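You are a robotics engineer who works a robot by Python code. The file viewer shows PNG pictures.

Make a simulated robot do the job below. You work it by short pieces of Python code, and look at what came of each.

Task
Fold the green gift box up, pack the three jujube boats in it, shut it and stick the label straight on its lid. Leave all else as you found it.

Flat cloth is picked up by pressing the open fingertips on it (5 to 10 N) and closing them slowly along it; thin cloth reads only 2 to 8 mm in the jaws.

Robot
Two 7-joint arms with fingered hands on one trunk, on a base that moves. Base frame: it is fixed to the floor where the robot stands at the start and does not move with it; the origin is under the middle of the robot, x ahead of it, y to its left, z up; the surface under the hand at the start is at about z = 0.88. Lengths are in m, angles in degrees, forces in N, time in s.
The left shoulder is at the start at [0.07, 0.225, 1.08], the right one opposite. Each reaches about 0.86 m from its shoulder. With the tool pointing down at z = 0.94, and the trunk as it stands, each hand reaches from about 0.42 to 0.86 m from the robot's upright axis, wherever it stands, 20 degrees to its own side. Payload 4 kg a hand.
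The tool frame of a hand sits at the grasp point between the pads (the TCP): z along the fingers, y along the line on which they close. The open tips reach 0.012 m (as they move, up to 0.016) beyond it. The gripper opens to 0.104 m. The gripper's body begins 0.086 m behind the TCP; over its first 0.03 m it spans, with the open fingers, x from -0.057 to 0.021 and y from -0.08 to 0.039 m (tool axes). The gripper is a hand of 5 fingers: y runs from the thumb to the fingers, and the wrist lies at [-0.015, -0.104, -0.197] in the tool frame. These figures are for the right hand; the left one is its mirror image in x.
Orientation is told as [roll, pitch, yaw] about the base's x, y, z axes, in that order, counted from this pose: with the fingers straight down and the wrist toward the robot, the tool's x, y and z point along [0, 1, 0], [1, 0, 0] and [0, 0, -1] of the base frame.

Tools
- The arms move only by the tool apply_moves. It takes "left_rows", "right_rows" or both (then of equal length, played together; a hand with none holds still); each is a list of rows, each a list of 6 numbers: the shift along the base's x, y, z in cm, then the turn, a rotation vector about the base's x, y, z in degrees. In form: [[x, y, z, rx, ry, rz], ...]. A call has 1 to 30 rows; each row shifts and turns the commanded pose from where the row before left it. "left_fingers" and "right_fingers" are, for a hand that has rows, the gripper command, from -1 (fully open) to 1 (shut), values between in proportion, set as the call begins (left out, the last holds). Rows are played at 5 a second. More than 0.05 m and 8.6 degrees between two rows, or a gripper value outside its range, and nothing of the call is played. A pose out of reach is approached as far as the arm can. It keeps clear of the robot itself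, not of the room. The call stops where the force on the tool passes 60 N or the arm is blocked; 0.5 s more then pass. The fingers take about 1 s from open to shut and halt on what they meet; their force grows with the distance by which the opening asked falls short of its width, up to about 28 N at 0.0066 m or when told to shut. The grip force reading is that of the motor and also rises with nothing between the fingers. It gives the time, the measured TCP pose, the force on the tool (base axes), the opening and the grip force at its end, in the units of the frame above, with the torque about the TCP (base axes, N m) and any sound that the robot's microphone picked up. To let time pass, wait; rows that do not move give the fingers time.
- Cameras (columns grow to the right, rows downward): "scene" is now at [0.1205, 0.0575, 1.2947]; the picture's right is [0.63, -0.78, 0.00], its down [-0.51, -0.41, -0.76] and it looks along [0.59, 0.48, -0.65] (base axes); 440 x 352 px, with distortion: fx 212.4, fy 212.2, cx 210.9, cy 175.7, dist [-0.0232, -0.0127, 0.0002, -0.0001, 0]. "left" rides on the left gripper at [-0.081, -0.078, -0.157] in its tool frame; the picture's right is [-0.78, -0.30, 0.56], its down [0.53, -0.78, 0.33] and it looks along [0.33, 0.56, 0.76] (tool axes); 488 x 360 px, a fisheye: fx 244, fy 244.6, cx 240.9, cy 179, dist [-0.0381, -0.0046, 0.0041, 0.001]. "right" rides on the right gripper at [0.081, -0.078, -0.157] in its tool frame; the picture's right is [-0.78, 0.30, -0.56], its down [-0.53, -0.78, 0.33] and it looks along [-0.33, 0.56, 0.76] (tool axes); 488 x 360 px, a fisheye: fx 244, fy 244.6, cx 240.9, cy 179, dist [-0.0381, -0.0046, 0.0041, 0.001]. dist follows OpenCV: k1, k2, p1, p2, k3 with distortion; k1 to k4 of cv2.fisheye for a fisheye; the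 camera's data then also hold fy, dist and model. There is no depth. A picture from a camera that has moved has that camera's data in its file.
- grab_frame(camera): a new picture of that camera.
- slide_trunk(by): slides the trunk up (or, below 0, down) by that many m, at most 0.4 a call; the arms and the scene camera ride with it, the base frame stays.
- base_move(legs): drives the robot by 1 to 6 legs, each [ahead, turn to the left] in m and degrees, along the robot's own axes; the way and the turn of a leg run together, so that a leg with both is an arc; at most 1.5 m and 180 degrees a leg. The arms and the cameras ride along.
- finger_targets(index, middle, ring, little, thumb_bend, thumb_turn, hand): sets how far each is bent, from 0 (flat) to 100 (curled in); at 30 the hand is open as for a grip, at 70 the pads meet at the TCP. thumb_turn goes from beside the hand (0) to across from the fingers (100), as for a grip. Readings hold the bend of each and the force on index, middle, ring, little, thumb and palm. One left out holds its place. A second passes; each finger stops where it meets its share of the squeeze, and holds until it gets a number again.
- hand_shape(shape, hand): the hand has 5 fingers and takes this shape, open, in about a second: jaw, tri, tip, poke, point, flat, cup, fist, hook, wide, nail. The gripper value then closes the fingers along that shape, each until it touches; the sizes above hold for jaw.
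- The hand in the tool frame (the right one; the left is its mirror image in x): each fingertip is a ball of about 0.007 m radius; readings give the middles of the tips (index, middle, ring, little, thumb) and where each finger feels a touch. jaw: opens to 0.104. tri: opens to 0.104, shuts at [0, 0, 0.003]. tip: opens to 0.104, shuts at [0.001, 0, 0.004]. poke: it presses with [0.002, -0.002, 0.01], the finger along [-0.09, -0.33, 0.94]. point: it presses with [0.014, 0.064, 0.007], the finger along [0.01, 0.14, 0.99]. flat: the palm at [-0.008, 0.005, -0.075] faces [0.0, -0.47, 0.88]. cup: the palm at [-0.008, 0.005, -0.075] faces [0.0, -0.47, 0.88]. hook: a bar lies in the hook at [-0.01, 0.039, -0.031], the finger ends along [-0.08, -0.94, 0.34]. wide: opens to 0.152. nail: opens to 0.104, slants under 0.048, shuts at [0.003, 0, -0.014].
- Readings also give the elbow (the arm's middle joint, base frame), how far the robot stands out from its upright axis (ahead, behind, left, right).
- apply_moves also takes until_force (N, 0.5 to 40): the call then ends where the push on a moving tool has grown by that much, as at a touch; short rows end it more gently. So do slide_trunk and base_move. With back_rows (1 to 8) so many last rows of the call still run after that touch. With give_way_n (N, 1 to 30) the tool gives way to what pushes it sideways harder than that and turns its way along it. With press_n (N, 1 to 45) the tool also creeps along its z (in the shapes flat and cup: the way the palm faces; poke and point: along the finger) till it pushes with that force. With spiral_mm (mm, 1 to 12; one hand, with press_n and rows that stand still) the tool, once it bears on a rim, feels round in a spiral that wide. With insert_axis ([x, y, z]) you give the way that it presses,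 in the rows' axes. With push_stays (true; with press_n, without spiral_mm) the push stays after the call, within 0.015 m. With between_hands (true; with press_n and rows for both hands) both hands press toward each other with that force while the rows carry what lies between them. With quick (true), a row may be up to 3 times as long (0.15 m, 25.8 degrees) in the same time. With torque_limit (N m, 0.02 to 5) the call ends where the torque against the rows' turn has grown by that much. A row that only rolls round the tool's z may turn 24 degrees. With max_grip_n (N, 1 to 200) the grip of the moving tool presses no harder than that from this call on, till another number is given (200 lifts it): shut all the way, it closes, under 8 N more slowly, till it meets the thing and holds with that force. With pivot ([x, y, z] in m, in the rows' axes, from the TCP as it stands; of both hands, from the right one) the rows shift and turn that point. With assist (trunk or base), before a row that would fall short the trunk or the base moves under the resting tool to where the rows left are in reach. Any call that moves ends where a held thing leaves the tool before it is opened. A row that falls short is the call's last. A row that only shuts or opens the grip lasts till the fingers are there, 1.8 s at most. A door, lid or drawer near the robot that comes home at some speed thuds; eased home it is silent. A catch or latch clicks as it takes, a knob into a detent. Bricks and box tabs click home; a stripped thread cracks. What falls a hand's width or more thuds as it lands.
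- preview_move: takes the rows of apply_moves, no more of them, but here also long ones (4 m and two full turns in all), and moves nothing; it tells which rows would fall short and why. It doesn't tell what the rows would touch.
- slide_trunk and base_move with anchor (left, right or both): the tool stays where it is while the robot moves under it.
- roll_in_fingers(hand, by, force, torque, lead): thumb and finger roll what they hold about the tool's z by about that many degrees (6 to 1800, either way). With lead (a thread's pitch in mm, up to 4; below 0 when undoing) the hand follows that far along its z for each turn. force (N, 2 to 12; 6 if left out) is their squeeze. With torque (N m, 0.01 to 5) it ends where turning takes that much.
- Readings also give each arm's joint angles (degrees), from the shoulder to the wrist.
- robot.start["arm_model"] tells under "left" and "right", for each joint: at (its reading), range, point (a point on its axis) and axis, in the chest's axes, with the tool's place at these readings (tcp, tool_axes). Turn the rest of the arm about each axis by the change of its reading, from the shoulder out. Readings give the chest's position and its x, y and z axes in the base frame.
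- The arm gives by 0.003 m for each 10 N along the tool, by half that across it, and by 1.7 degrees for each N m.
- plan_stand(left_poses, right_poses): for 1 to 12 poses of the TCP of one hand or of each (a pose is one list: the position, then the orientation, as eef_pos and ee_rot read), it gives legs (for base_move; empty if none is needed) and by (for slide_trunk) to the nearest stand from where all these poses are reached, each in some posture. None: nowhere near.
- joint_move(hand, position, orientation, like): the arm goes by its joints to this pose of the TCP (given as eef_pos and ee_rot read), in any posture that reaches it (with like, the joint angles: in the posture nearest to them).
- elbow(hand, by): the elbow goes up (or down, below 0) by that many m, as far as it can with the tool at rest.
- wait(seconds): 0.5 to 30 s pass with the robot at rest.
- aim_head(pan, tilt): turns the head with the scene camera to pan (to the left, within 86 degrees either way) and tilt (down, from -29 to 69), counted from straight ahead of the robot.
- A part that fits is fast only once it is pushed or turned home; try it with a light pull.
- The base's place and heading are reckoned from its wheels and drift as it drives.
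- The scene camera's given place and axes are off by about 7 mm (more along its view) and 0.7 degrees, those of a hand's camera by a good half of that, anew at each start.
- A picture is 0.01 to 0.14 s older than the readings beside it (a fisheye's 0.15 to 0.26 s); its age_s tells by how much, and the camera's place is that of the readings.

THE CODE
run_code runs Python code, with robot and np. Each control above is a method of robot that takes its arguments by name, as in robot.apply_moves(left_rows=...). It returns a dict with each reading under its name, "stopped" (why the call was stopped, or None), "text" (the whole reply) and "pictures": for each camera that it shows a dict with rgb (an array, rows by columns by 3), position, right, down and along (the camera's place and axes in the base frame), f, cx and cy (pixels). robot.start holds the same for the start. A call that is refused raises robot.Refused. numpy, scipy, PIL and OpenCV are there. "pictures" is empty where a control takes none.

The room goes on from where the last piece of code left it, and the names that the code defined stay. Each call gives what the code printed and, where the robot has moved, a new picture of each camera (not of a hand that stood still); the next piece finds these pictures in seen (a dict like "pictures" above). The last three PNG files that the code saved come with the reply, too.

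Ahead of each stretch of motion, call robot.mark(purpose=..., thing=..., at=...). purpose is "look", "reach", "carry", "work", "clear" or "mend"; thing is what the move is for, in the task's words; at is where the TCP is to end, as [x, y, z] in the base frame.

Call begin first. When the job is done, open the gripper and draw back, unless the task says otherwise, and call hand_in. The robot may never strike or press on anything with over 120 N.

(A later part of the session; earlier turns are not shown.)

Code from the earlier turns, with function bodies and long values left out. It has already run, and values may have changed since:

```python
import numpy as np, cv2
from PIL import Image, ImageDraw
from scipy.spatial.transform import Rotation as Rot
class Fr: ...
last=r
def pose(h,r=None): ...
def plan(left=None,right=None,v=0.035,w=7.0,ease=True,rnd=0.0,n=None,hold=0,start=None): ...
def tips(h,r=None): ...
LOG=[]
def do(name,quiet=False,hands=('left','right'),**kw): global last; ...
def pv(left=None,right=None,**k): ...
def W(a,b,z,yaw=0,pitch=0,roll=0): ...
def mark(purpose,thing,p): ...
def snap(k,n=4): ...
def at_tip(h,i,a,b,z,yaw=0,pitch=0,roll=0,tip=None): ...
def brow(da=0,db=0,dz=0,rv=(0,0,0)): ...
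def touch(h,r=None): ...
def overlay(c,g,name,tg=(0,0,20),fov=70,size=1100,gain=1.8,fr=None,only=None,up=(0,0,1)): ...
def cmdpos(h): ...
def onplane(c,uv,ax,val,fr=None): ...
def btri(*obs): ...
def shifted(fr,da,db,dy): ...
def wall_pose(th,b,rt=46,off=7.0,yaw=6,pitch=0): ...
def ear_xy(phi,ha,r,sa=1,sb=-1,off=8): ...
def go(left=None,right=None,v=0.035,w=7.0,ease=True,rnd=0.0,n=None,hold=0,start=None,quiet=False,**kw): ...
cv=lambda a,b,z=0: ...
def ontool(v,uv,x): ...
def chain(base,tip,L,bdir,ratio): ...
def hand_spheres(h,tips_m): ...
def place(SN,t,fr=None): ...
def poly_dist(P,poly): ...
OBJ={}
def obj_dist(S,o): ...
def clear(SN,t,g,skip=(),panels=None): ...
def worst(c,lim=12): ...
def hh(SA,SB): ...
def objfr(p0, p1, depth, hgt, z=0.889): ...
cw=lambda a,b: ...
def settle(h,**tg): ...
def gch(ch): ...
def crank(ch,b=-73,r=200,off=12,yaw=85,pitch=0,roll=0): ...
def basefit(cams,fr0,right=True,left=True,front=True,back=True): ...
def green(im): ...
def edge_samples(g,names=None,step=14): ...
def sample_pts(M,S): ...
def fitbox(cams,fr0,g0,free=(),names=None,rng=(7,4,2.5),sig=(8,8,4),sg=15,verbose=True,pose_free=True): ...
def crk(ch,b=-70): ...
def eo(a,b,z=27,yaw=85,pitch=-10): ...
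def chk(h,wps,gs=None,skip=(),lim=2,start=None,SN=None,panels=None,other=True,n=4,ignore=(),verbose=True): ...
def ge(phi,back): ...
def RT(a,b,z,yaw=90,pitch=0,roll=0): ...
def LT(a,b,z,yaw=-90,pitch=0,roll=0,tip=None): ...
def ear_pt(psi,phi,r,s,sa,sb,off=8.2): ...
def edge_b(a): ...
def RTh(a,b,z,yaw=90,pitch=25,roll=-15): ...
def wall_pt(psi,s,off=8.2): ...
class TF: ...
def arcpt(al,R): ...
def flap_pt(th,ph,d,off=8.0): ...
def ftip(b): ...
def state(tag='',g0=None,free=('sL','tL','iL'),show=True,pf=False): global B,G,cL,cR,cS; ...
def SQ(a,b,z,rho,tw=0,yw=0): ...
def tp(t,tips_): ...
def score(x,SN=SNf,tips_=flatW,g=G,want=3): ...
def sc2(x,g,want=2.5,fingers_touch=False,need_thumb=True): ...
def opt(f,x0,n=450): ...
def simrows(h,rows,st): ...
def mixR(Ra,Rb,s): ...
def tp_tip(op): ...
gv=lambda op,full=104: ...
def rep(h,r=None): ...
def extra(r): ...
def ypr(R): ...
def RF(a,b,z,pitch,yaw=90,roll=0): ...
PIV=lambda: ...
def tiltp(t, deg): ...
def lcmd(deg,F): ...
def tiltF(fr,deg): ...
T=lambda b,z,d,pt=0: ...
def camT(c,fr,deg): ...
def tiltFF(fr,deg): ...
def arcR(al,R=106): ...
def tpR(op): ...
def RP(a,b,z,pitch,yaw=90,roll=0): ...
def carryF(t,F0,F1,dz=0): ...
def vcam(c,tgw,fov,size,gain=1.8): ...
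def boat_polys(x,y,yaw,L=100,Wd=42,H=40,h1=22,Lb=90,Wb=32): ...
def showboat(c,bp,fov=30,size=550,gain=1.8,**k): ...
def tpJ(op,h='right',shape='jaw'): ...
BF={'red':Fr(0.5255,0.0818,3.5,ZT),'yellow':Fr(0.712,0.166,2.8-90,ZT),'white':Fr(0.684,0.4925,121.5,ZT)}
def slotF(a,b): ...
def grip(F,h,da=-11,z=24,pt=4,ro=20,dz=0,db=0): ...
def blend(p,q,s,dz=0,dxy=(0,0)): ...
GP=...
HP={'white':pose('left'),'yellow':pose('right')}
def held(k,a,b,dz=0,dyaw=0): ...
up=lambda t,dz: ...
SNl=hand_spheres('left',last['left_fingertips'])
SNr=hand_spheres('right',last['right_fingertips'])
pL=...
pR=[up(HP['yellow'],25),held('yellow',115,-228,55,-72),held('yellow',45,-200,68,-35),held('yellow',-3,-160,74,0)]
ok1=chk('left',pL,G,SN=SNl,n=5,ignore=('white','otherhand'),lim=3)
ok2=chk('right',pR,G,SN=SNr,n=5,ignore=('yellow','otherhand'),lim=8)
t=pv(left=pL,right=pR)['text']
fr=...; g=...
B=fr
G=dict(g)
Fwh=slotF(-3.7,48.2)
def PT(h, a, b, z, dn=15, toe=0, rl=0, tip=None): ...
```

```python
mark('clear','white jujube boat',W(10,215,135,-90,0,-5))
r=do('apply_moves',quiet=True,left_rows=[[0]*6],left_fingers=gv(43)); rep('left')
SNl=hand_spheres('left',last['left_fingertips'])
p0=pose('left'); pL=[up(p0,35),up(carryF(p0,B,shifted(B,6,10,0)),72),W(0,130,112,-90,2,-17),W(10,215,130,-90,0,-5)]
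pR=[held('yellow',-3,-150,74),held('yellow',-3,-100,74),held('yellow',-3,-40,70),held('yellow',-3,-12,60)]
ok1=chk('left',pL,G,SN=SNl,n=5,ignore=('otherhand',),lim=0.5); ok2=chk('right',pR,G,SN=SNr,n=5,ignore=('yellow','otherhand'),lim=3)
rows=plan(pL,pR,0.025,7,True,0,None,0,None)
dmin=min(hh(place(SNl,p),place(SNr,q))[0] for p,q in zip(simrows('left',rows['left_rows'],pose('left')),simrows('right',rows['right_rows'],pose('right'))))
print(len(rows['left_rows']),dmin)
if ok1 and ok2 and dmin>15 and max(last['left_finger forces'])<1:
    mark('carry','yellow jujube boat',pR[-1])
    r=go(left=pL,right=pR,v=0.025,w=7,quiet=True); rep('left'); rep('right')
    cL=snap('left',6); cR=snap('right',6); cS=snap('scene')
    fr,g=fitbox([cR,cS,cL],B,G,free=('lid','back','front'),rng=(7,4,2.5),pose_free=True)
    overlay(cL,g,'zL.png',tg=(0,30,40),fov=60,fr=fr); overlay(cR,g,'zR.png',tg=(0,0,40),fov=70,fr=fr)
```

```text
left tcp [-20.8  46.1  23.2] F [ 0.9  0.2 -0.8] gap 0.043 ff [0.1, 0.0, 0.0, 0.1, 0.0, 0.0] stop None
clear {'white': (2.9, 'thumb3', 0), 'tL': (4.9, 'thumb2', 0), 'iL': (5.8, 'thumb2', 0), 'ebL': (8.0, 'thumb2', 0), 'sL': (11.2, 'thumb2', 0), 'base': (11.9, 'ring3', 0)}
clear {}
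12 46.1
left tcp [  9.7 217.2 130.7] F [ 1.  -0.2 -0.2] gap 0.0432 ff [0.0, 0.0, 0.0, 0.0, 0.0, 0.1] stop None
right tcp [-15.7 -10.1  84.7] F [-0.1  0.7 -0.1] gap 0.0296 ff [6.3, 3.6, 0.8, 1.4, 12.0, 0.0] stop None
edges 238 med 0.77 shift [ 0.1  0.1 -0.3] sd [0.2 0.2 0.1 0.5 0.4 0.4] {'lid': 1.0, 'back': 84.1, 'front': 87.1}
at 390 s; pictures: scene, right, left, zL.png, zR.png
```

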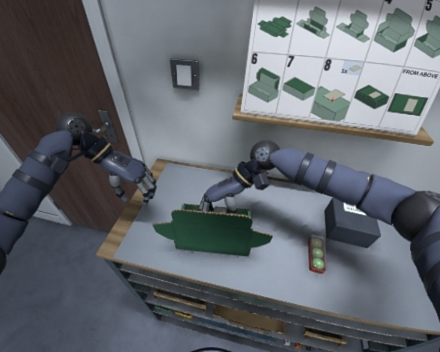

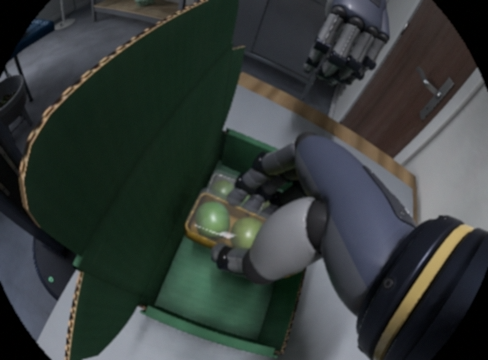

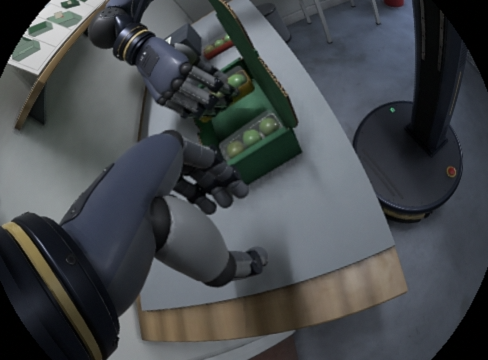

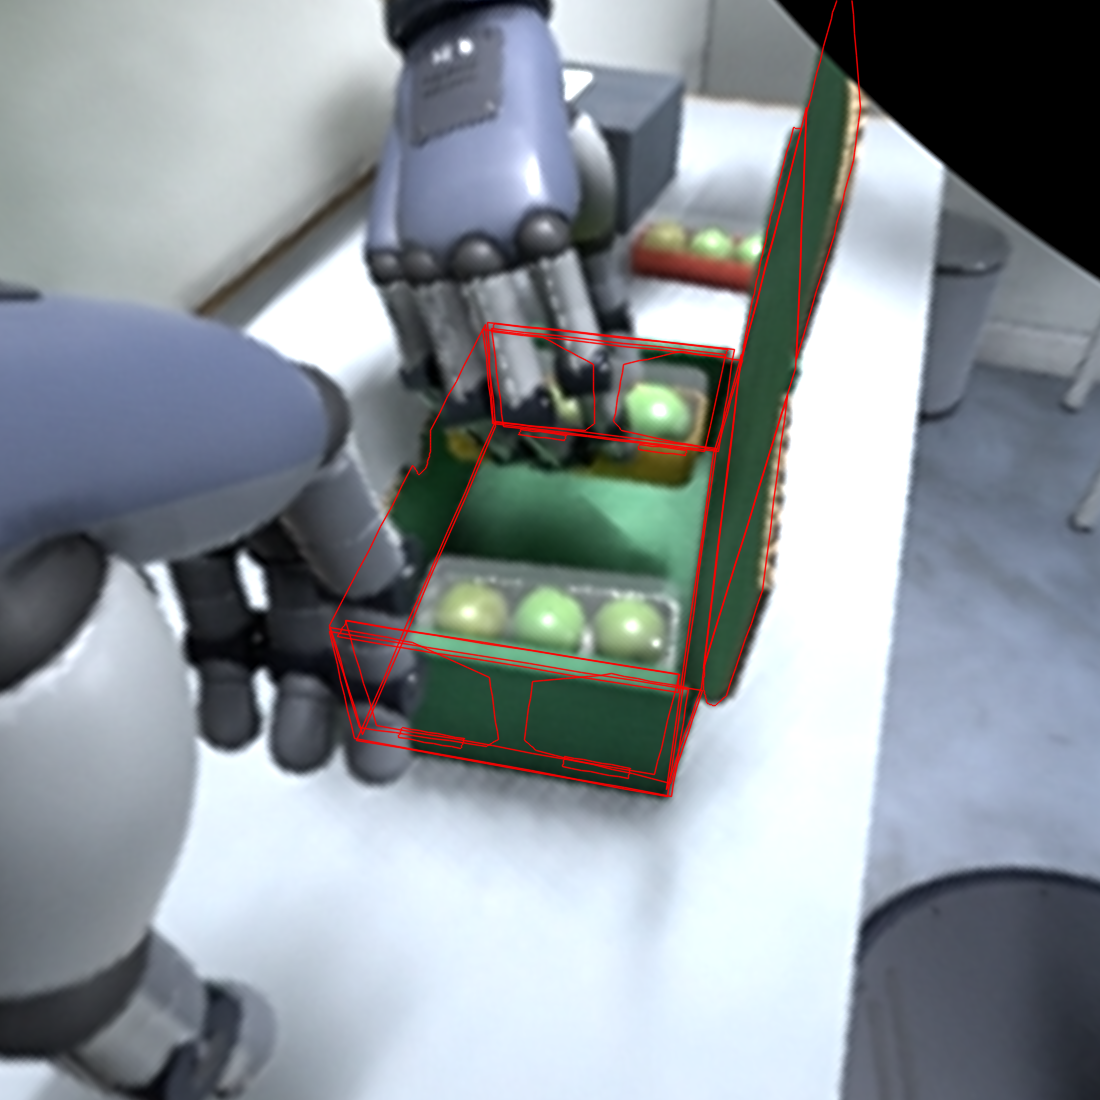

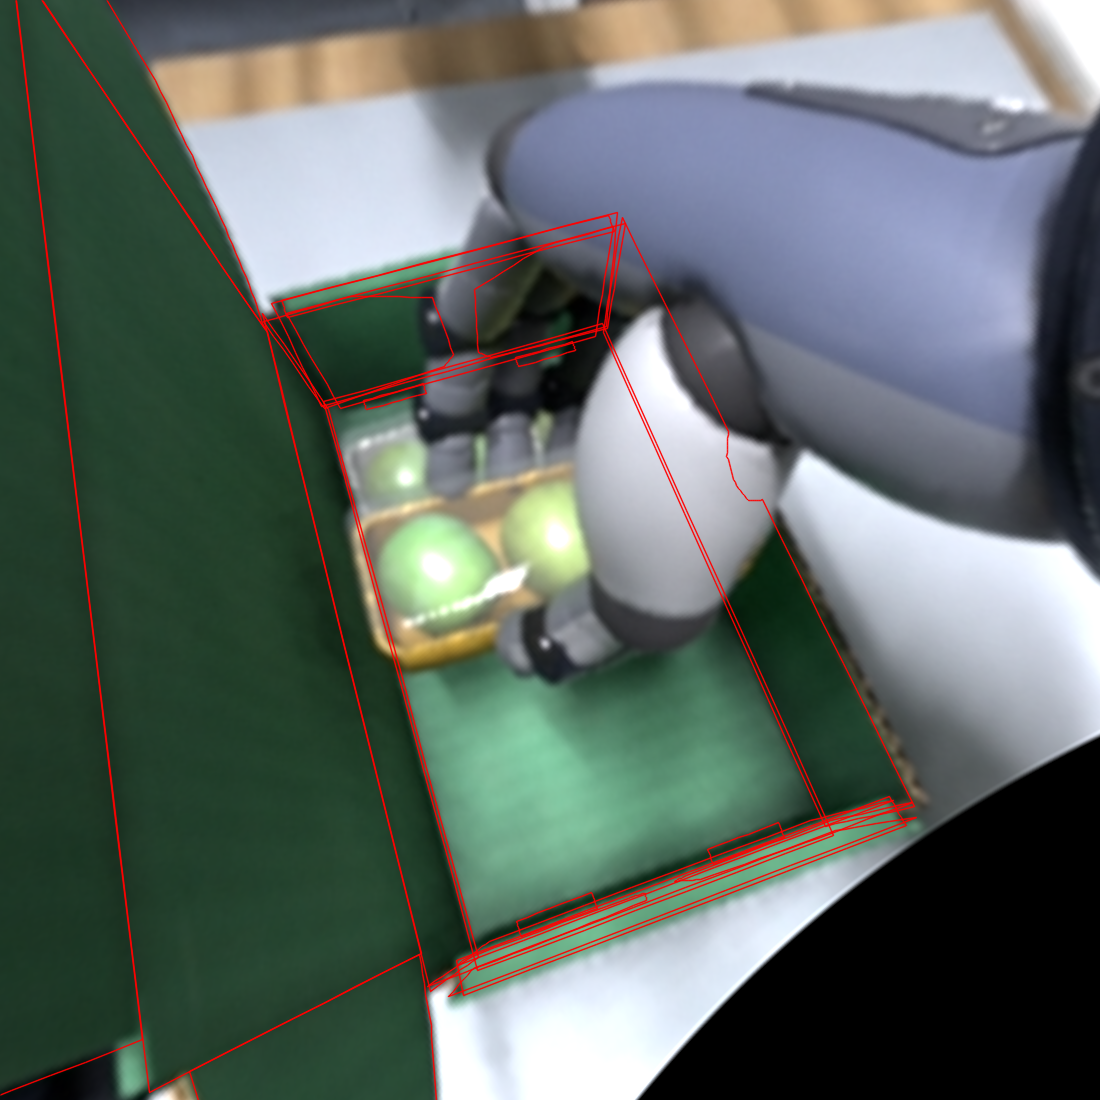

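```python
B=fr; G=dict(g); OBJ.pop('yellow',None)
for b,dz in ((-12,30),(-12,10),(-12,0),(-6,0),(8,0)): print(b,dz,worst(clear(SNr,held('yellow',-3,b,dz),G,(),None),14))
SNo=hand_spheres('right',np.array(last['right_fingertips'])+np.array([[0,0.005,0]]*4+[[0,-0.005,0]]))
print('open',worst(clear(SNo,held('yellow',-3,-12,0),G,(),None),14))
```

```text
-12 30 {}
-12 10 {'white': (-0.9, 'middle2'), 'front': (5.9, 'little1')}
-12 0 {'white': (-5.7, 'middle2'), 'front': (2.1, 'little1'), 'base': (6.5, 'ring3'), 'table': (9.7, 'ring3')}
-6 0 {'white': (-8.4, 'middle2'), 'front': (2.1, 'little1'), 'base': (6.5, 'ring3'), 'table': (9.7, 'ring3'), 'flap': (13.4, 'cam')}
8 0 {'white': (-15.5, 'ring2'), 'front': (2.1, 'little1'), 'base': (6.5, 'ring3'), 'table': (9.7, 'ring3'), 'flap': (13.1, 'cam')}
open {'white': (-7.7, 'middle2'), 'front': (2.3, 'little1'), 'base': (6.8, 'ring3'), 'table': (10.0, 'ring3')}
at 390 s; pictures: none, as the robot has not moved
```

```python
Fy=slotF(-3,0); OBJ['yellow']=(Fy,np.array([48.5,17.5,16.])); OBJ['white']=(slotF(-3.7,66),np.array([48.5,17.5,16.]))
p_set=held('yellow',-3,0,0)
SNs=hand_spheres('right',np.array([[0.006,0.007,0.004],[-0.011,0.007,0.004],[-0.027,0.008,0],[-0.042,0.01,-0.012],[0,-0.008,0.003]]))
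for b,z,pt in [(-50,58,0),(-52,40,-5),(-52,32,-10),(-46,32,-10),(-44,30,-15),(-14,32,-10)]:
    print(b,z,pt,worst(clear(SNs,W(-13,b,z,90,pt,21),G,(),None),12))
SN50=hand_spheres('right',tpJ(50))
th=np.array([0,-0.033,0.003])
for pt,z,b in [(0,22,-31),(-12,25,-29),(-22,26,-28),(-30,25,-26),(-30,25,2)]:
    print('thumb',pt,worst(clear(SN50,at_tip('right',4,-12,b,z,90,pt,21,tip=th),G,(),None),12))
```

```text
-50 58 0 {}
-52 40 -5 {'front': (8.0, 'little2'), 'yellow': (10.5, 'middle2')}
-52 32 -10 {'front': (4.9, 'little1'), 'yellow': (7.7, 'middle2'), 'tR': (11.3, 'thumb2'), 'iR': (11.9, 'thumb2')}
-46 32 -10 {'yellow': (2.3, 'middle2'), 'front': (4.9, 'little1')}
-44 30 -15 {'yellow': (1.0, 'middle2'), 'front': (4.5, 'little1')}
-14 32 -10 {'yellow': (-15.1, 'ring3'), 'front': (8.1, 'little1')}
thumb 0 {'white': (-6.6, 'middle2'), 'front': (-0.9, 'little1'), 'yellow': (6.0, 'thumb3'), 'base': (7.4, 'ring3'), 'table': (10.6, 'ring3')}
thumb -12 {'white': (3.0, 'ring3'), 'yellow': (4.0, 'thumb3'), 'front': (5.8, 'little2')}
thumb -22 {'yellow': (3.0, 'thumb3'), 'white': (10.6, 'ring3'), 'front': (10.9, 'little2')}
thumb -30 {'yellow': (1.0, 'thumb3')}
thumb -30 {'yellow': (-14.5, 'thumb3')}
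at 390 s; pictures: none, as the robot has not moved
```

```python
OBJ['white']=(Fwh,np.array([48.5,17.5,16.])); OBJ.pop('yellow')
TH=lambda b,z,pt,a=-13: at_tip('right',4,a,b,z,90,pt,22,tip=th)
path=[(-48,24,-8),(-43,26,-17),(-33,26,-25),(-15,26,-28),(2,26,-28)]
for b,z,pt in path:
    OBJ['yellow']=(slotF(-3,max(-20,b+24.5)),np.array([48.5,17.5,16.])); c=clear(SN50,TH(b,z,pt),G,(),None); print(b,worst(c,14))
OBJ.pop('yellow')
wp=[held('yellow',-4,-17,35),held('yellow',-4,-20,7)]
if chk('right',wp,G,SN=SNr,lim=1,ignore=('otherhand',)):
    mark('carry','yellow jujube boat',held('yellow',-4,-20,0))
    r=go(right=wp,v=0.016,quiet=True); rep('right')
    if abs(last['right_ft_force'][2])<2.5:
        r=robot.apply_moves(right_rows=[brow(dz=-2.5)]*4,until_force=2); last=r; LOG.append(('apply_moves',{},r)); rep('right')
        pw=pose('right'); Rw=pw[1]@HP['yellow'][1].T; print('boat at',(B.l(pw[0]+Rw@(BF['yellow'].o-HP['yellow'][0]))*1000).round(1)); print(tips('right'))
```

```text
-48 {'white': (-0.2, 'ring2'), 'yellow': (3.0, 'thumb3'), 'front': (3.7, 'little1')}
-43 {'yellow': (-0.5, 'thumb3'), 'white': (3.4, 'ring3'), 'front': (8.9, 'little2')}
-33 {'yellow': (-0.5, 'thumb3'), 'white': (8.1, 'ring3'), 'front': (12.4, 'little2')}
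-15 {'yellow': (-0.5, 'thumb3'), 'white': (11.3, 'ring3'), 'front': (13.8, 'little2')}
2 {'yellow': (-0.5, 'thumb3'), 'white': (11.3, 'ring3'), 'front': (13.8, 'little2')}
clear {'white': (4.6, 'middle2', 1), 'front': (7.0, 'little1', 1)}
right tcp [-16.8 -19.3  31.1] F [-0.  -0.6 -0.2] gap 0.0296 ff [6.3, 3.7, 0.7, 1.3, 12.1, 0.0] stop None
right tcp [-16.8 -20.3  26.2] F [-0.5 -0.2  0.4] gap 0.0296 ff [6.3, 3.8, 0.7, 1.4, 12.3, 0.0] stop stopped in row 4 (right hand): the force on the tool changed by as much as was asked; the commanded pose now lies on the row's line, as far along as the tool got
boat at [ -3.5 -22.4   1.6]
[[-24.2   0.4  24.4]
 [ -9.5   1.2  18.5]
 [  8.2   0.   15.9]
 [ 27.6  -1.2  21.1]
 [-18.1 -47.3  24.1]]
at 392 s; pictures: scene, right
```

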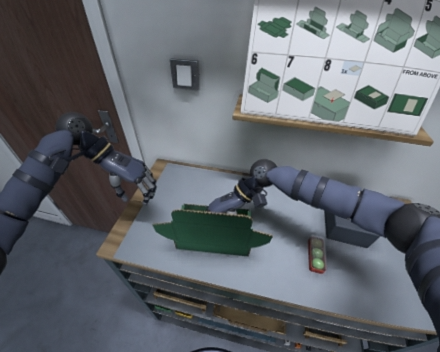

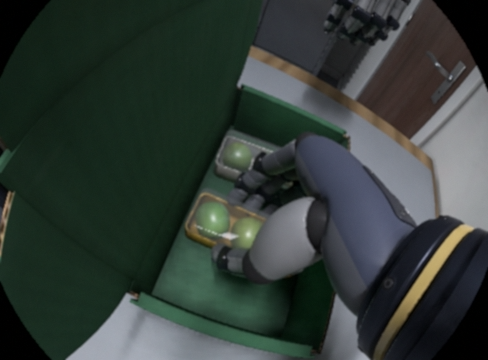

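```python
r=do('apply_moves',quiet=True,right_rows=[[0]*6],right_fingers=gv(48)); rep('right'); print(tips('right')[[0,2,4]])
th=np.array(last['right_fingertips'][4])
wp=[TH(-51,25,-9,-16),TH(-45,26,-18,-13),TH(-33,25,-26,-9),TH(-15,24,-28,-7),TH(1,24,-28,-7)]
SNn=hand_spheres('right',last['right_fingertips'])
if chk('right',wp,G,SN=SNn,lim=1,ignore=('otherhand','white')) and max(last['right_finger forces'])<1.5:
    mark('work','yellow jujube boat',wp[-1])
    r=go(right=wp,v=0.012,w=5,quiet=True); rep('right'); print(tips('right')[4],touch('right'))
    cL=snap('left',6); cR=snap('right',6); cS=snap('scene')
    fr,g=fitbox([cR,cS,cL],B,G,free=('lid','back','front'),rng=(7,4,2.5),pose_free=True)
    overlay(cL,g,'zL.png',tg=(0,30,40),fov=50,fr=fr); overlay(cR,g,'zR.png',tg=(0,20,30),fov=60,fr=fr)
```

```text
right tcp [-16.7 -20.5  25.9] F [-0.5 -0.1  0.6] gap 0.0483 ff [0.0, 0.2, 0.0, 0.1, 0.0, 0.0] stop None
[[-23.5   9.9  23.8]
 [  8.2   9.8  14. ]
 [-17.6 -52.5  23.2]]
clear {'front': (5.2, 'little1', 0), 'base': (9.5, 'ring3', 0)}
right tcp [-7.4 27.7 40.4] F [ 0.6 -0.   0.2] gap 0.0491 ff [0.1, 0.0, 0.0, 0.0, 0.6, 0.1] stop None
[-8.5  0.9 22.8] [(4, 'box', [-8.2, 7.4, 22.5], 'rel', [0.3, 6.5, -0.2])]
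edges 192 med 0.8 shift [ 0.7 -1.6 -0.1] sd [0.3 0.2 0.1 0.6 0.4 2.3] {'lid': 0.0, 'back': 84.4, 'front': 88.6}
at 396 s; pictures: scene, right, zL.png, zR.png
```

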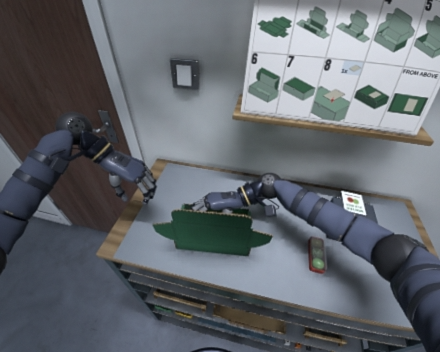

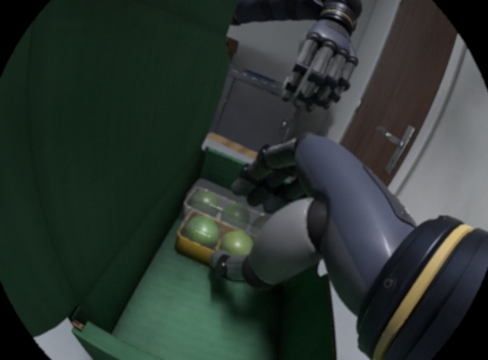

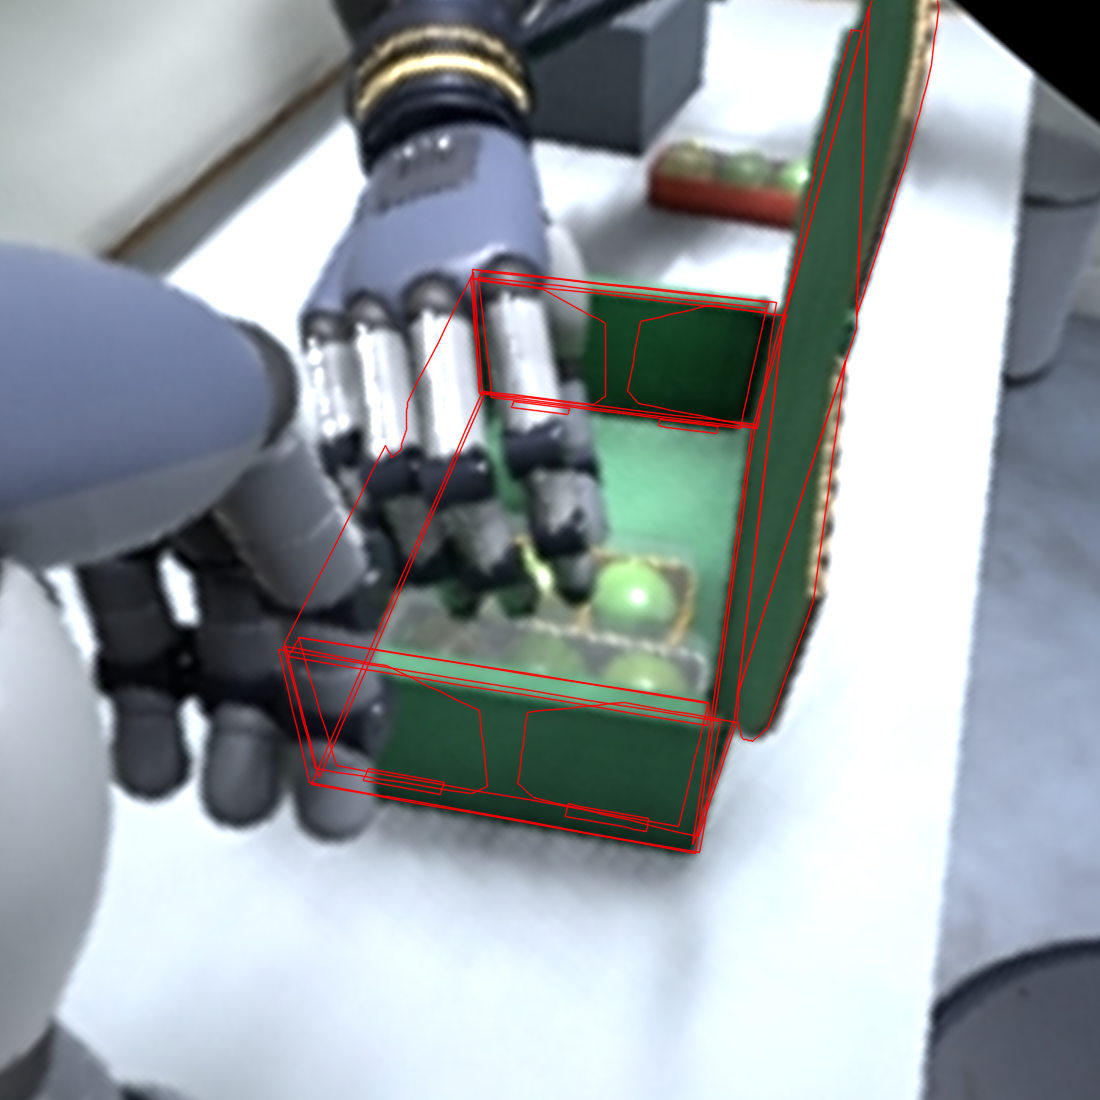

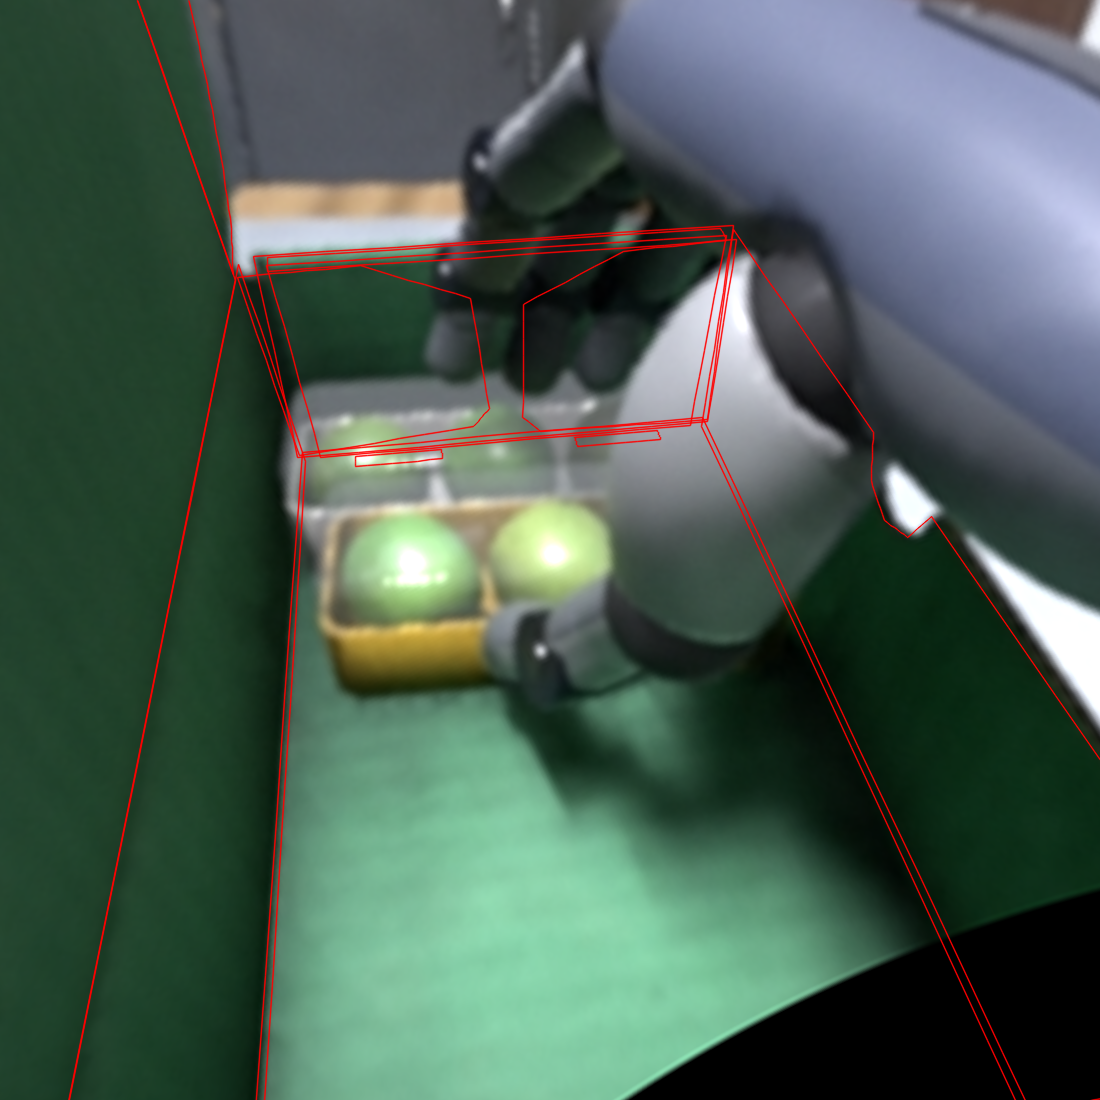

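```python
def drawboats(c,Fs,tgw,fov,name,size=1000,gain=2.2):
    im,pj,rf=vcam(c,tgw,fov,size,gain)
    for F in Fs:
        rect=lambda l,w,z:np.array([F.w(np.array([sx*l/2,sy*w/2,z])/1000) for sx,sy in ((1,1),(1,-1),(-1,-1),(-1,1))])
        for P,col in zip([rect(94,33,0),rect(97,35,19),rect(97,35,32)],((0,0,255),(255,0,255),(255,0,0))): cv2.polylines(im,[np.round(pj(P)*16).astype(np.int32)],True,col,1,cv2.LINE_AA,4)
    Image.fromarray(im).save(name)
Fs=[slotF(3,25),slotF(-4,60)]
drawboats(cR,Fs,B.w(np.array([0,.035,.02])),42,'zR.png'); drawboats(cL,Fs,B.w(np.array([0,.035,.03])),28,'zL.png')
```

```text
at 396 s; pictures: zR.png, zL.png
```

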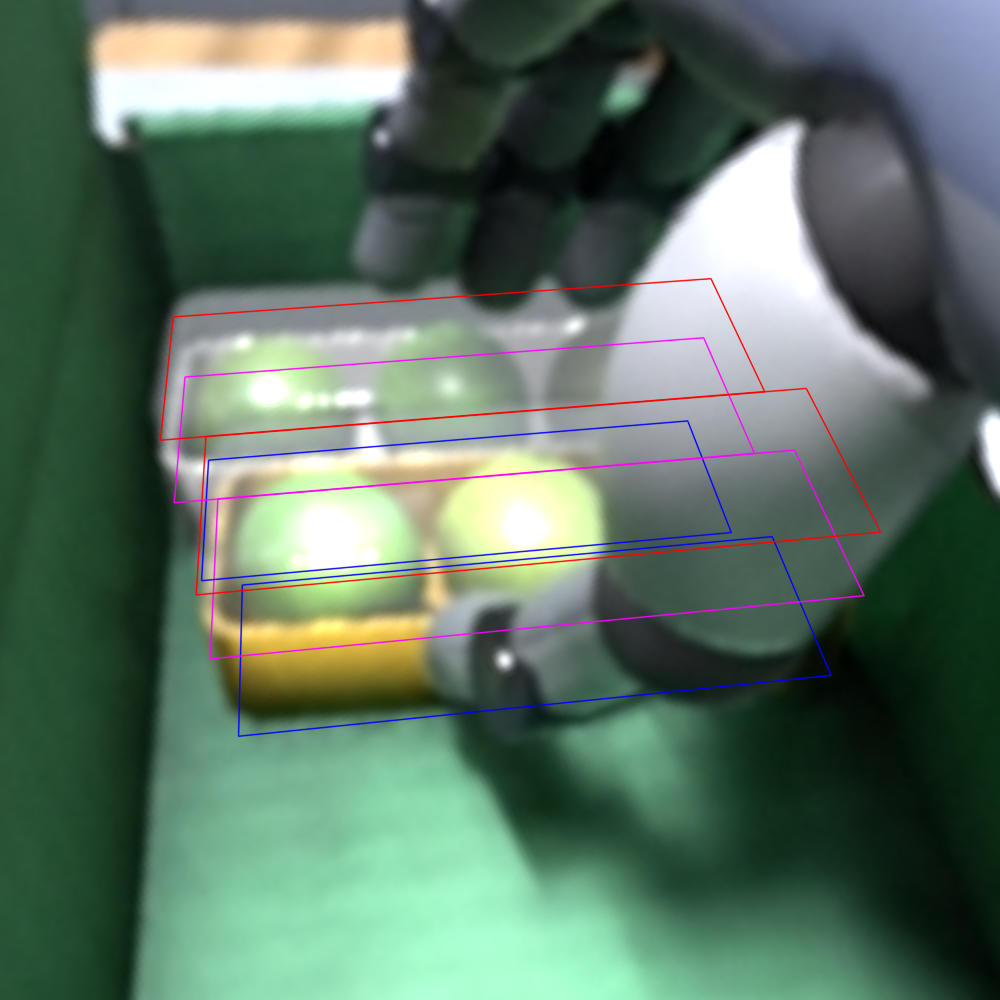

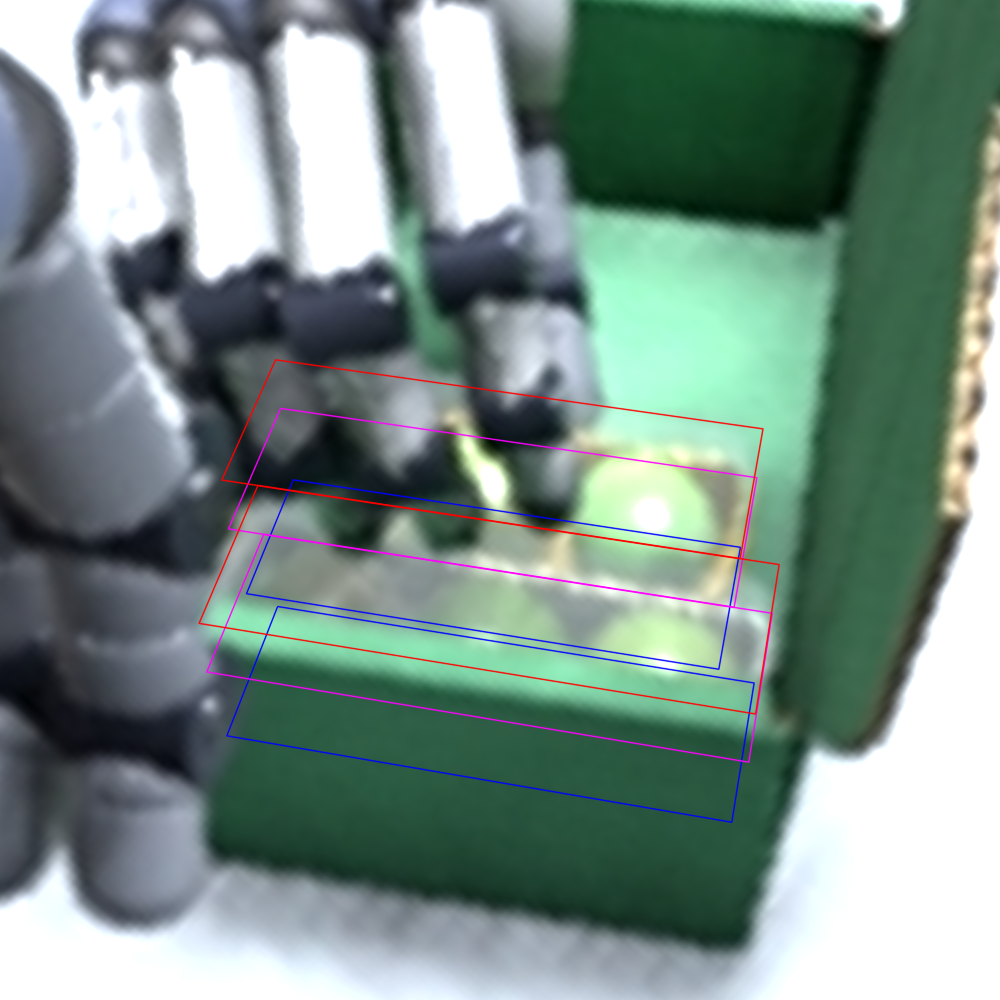

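```python
OBJ['white']=(slotF(-4,64),np.array([48.5,17.5,16.])); OBJ['yellow']=(slotF(-2,29),np.array([48.5,17.5,16.]))
GP['red']=dict(h='right',da=-13,pt=5,ro=17)
hovR=grip(BF['red'],dz=55,**GP['red']); gR=grip(BF['red'],**GP['red'])
wp=[TH(-8,40,-27,-13),TH(-40,85,-18,-12),blend(TH(-40,85,-18,-12),hovR,0.55,22),hovR]
SN62=hand_spheres('right',tpJ(64))
ok=chk('right',wp,G,SN=SN62,lim=3,ignore=('otherhand','yellow'),n=6); print(worst(clear(SN62,gR,G,(),None),30))
if ok:
    mark('work','yellow jujube boat',TH(4,24,-28,-14))
    r=do('apply_moves',quiet=True,right_rows=[brow(da=-2,db=1)]*3); print(touch('right'))
    mark('reach','red jujube boat',hovR)
    r=go(right=wp,v=0.035,w=7,quiet=True); rep('right')
    cL=snap('left',6); cR=snap('right',6); cS=snap('scene')
    fr,g=fitbox([cR,cS,cL],B,G,free=('lid','back','front'),rng=(7,4,2.5),pose_free=True)
    drawboats(cL,[OBJ['white'][0],OBJ['yellow'][0]],B.w(np.array([0,.025,.03])),32,'zL.png',size=800); drawboats(cR,[BF['red']],BF['red'].o+[0,0,0.02],45,'zR.png',size=800,gain=1.6)
```

```text
clear {'front': (11.5, 'little2', 0)}
{'table': (5.5, 'ring3'), 'red': (12.0, 'little2')}
[(4, 'box', [-13.7, 12.4, 23.8], 'rel', [0.5, 7.6, 0.3])]
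right tcp [ -52.2 -289.3   74. ] F [-0.9  0.1  0.9] gap 0.0491 ff [0.1, 0.0, 0.0, 0.0, 0.0, 0.1] stop None
edges 274 med 0.6 shift [-0.1 -1.2 -0.3] sd [0.3 0.2 0.1 0.4 0.3 0.5] {'lid': 3.9, 'back': 81.3, 'front': 88.8}
at 400 s; pictures: scene, right, zL.png, zR.png
```

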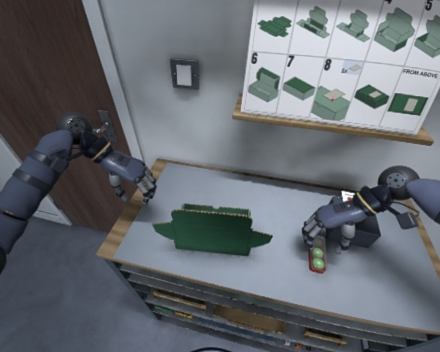

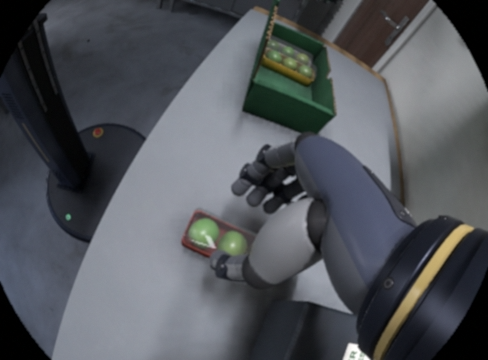

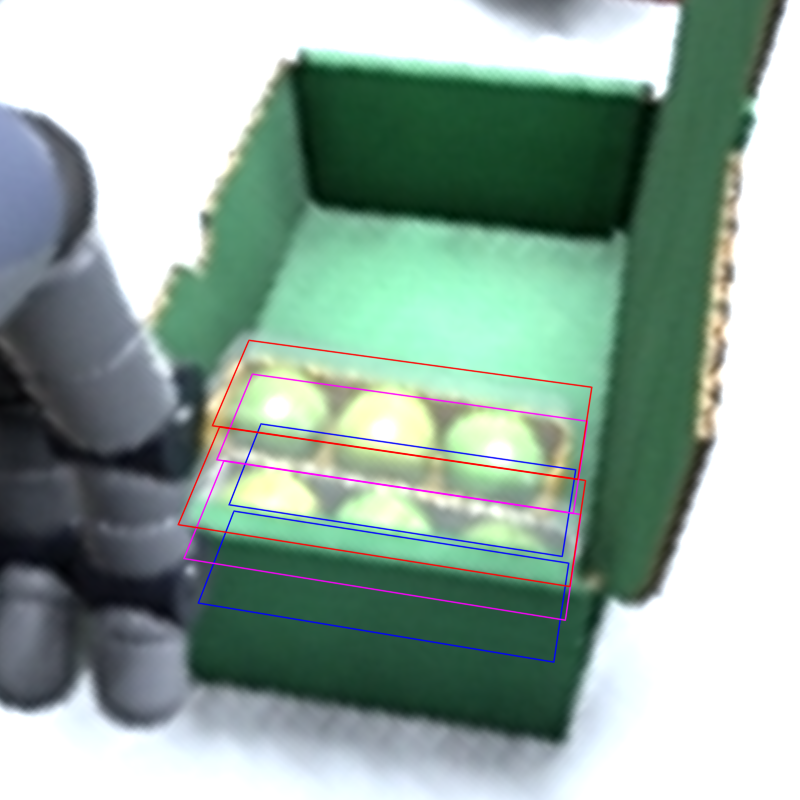

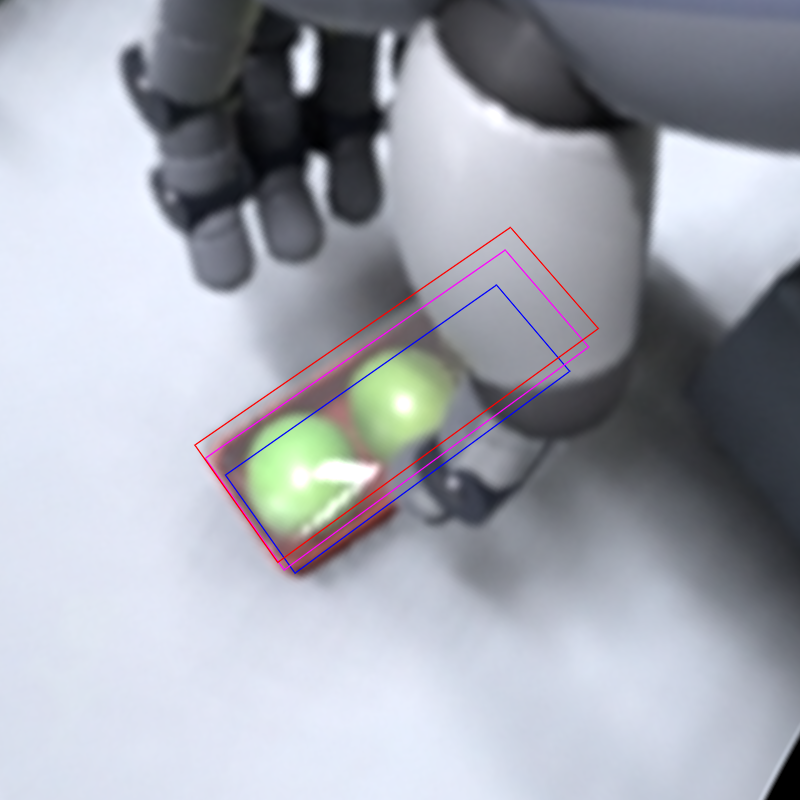

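```python
B=shifted(B,0.2,-1.0,-0.1)
BF['red']=shifted(BF['red'],0,-1.5,0); OBJ['red']=(BF['red'],np.array([48.,18.,16.])); gR=grip(BF['red'],**GP['red'])
mark('reach','red jujube boat',gR)
r=go(right=[gR],n=5,quiet=True,right_fingers=gv(60)); rep('right')
r=do('apply_moves',quiet=True,right_rows=[[0]*6],right_fingers=1.0,max_grip_n=12); rep('right')
p,R=pose('right'); T_=np.array([BF['red'].l(p+R@np.array(t))*1000 for t in last['right_fingertips']]); print(T_.round(0).tolist())
BF['red']=shifted(BF['red'],0,(T_[:3,1].mean()+T_[4,1])/2,0); HP['red']=pose('right')
SNr=hand_spheres('right',last['right_fingertips'])
wp=[up(HP['red'],35),held('red',-22,-220,72,-5),held('red',-5,-120,76),held('red',-4,-50,70),held('red',-4,-42,55)]
ok=chk('right',wp,G,SN=SNr,lim=3,ignore=('otherhand','red'),n=5); print(worst(clear(SNr,held('red',-4,-42,0),G,(),None),14))
if ok and last['right_finger forces'][4]>6:
    mark('carry','red jujube boat',held('red',-4,-42,0))
    r=go(right=wp,v=0.035,quiet=True); rep('right')
    cL=snap('left',6); cR=snap('right',6); cS=snap('scene')
    fr,g=fitbox([cR,cS,cL],B,G,free=('lid','back','front'),rng=(7,4,2.5),pose_free=True)
    pw=pose('right'); Rw=pw[1]@HP['red'][1].T; ob=pw[0]+Rw@(BF['red'].o-HP['red'][0]); print((B.l(ob)*1000).round(1))
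    drawboats(cR,[OBJ['white'][0],OBJ['yellow'][0],Fr(ob[0],ob[1],B.yaw,ob[2])],B.w(np.array([0,-.01,.05])),60,'zR.png',size=1000)
```

```text
right tcp [ -48.4 -292.2   22.7] F [ 0.1 -1.2 -0.3] gap 0.058 ff [0.0, 0.0, 0.0, 0.0, 0.0, 0.0] stop None
right tcp [ -49.8 -293.9   23.8] F [-0.1  0.3 -0.3] gap 0.0341 ff [1.2, 1.0, 1.0, 0.0, 3.4, 0.0] stop None
[[-19.0, 22.0, 23.0], [-3.0, 20.0, 17.0], [14.0, 17.0, 16.0], [31.0, 20.0, 24.0], [-14.0, -30.0, 26.0]]
clear {}
{'yellow': (1.7, 'middle2'), 'flap': (7.1, 'cam'), 'front': (7.7, 'little1'), 'base': (8.5, 'ring3'), 'table': (11.7, 'ring3')}
at 403 s; pictures: scene, right
```

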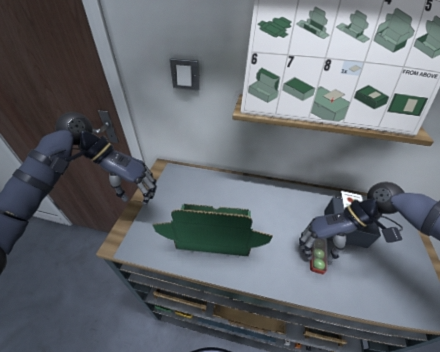

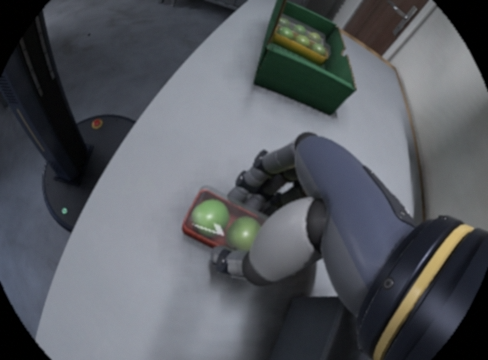

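```python
r=do('apply_moves',quiet=True,right_rows=[[0]*6]*2,right_fingers=1.0,max_grip_n=12); rep('right')
p,R=pose('right'); T_=np.array([BF['red'].l(p+R@np.array(t))*1000 for t in last['right_fingertips']]); print(T_.round(0).tolist())
BF['red']=shifted(BF['red'],0,(T_[:3,1].mean()+T_[4,1])/2,0); HP['red']=pose('right')
cR=snap('right',4); drawboats(cR,[BF['red']],BF['red'].o+[0,0,0.02],45,'zR0.png',size=700,gain=1.6)
SNr=hand_spheres('right',last['right_fingertips'])
wp=[up(HP['red'],35),held('red',-22,-220,72,-5),held('red',-5,-120,76),held('red',-4,-52,70),held('red',-4,-45,55)]
ok=chk('right',wp,G,SN=SNr,lim=3,ignore=('otherhand','red'),n=5); print(worst(clear(SNr,held('red',-4,-45,0),G,(),None),14))
if ok and last['right_finger forces'][4]>6:
    mark('carry','red jujube boat',held('red',-4,-45,0))
    r=go(right=wp,v=0.035,quiet=True); rep('right')
    cL=snap('left',6); cR=snap('right',6); cS=snap('scene')
    fr,g=fitbox([cR,cS,cL],B,G,free=('lid','back','front'),rng=(7,4,2.5),pose_free=True)
    pw=pose('right'); Rw=pw[1]@HP['red'][1].T; ob=pw[0]+Rw@(BF['red'].o-HP['red'][0]); print((B.l(ob)*1000).round(1))
    drawboats(cR,[OBJ['white'][0],OBJ['yellow'][0],Fr(ob[0],ob[1],B.yaw,ob[2])],B.w(np.array([0,-.01,.05])),60,'zR.png',size=1000)
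```

```text
right tcp [ -49.7 -293.9   23.6] F [ 0.   0.5 -0.1] gap 0.0341 ff [5.5, 3.3, 1.8, 0.2, 10.8, 0.0] stop None
[[-18.0, 27.0, 22.0], [-3.0, 25.0, 17.0], [14.0, 23.0, 16.0], [32.0, 22.0, 24.0], [-14.0, -22.0, 26.0]]
clear {}
{'yellow': (5.2, 'middle2'), 'front': (7.5, 'little1'), 'base': (8.9, 'ring3'), 'flap': (9.7, 'cam'), 'table': (12.1, 'ring3'), 'tR': (12.6, 'thumb2'), 'iR': (13.6, 'thumb2')}
right tcp [-13.  -44.3  81.8] F [-0.1  0.   0.2] gap 0.0321 ff [5.0, 4.0, 1.6, 0.5, 11.4, 0.1] stop None
edges 222 med 0.75 shift [ 0.3 -0.9 -0. ] sd [0.3 0.1 0.1 0.5 0.4 1.1] {'lid': 2.4, 'back': 83.7, 'front': 88.6}
[ -1.1 -46.2  55.4]
at 406 s; pictures: scene, right, zR0.png, zR.png
```

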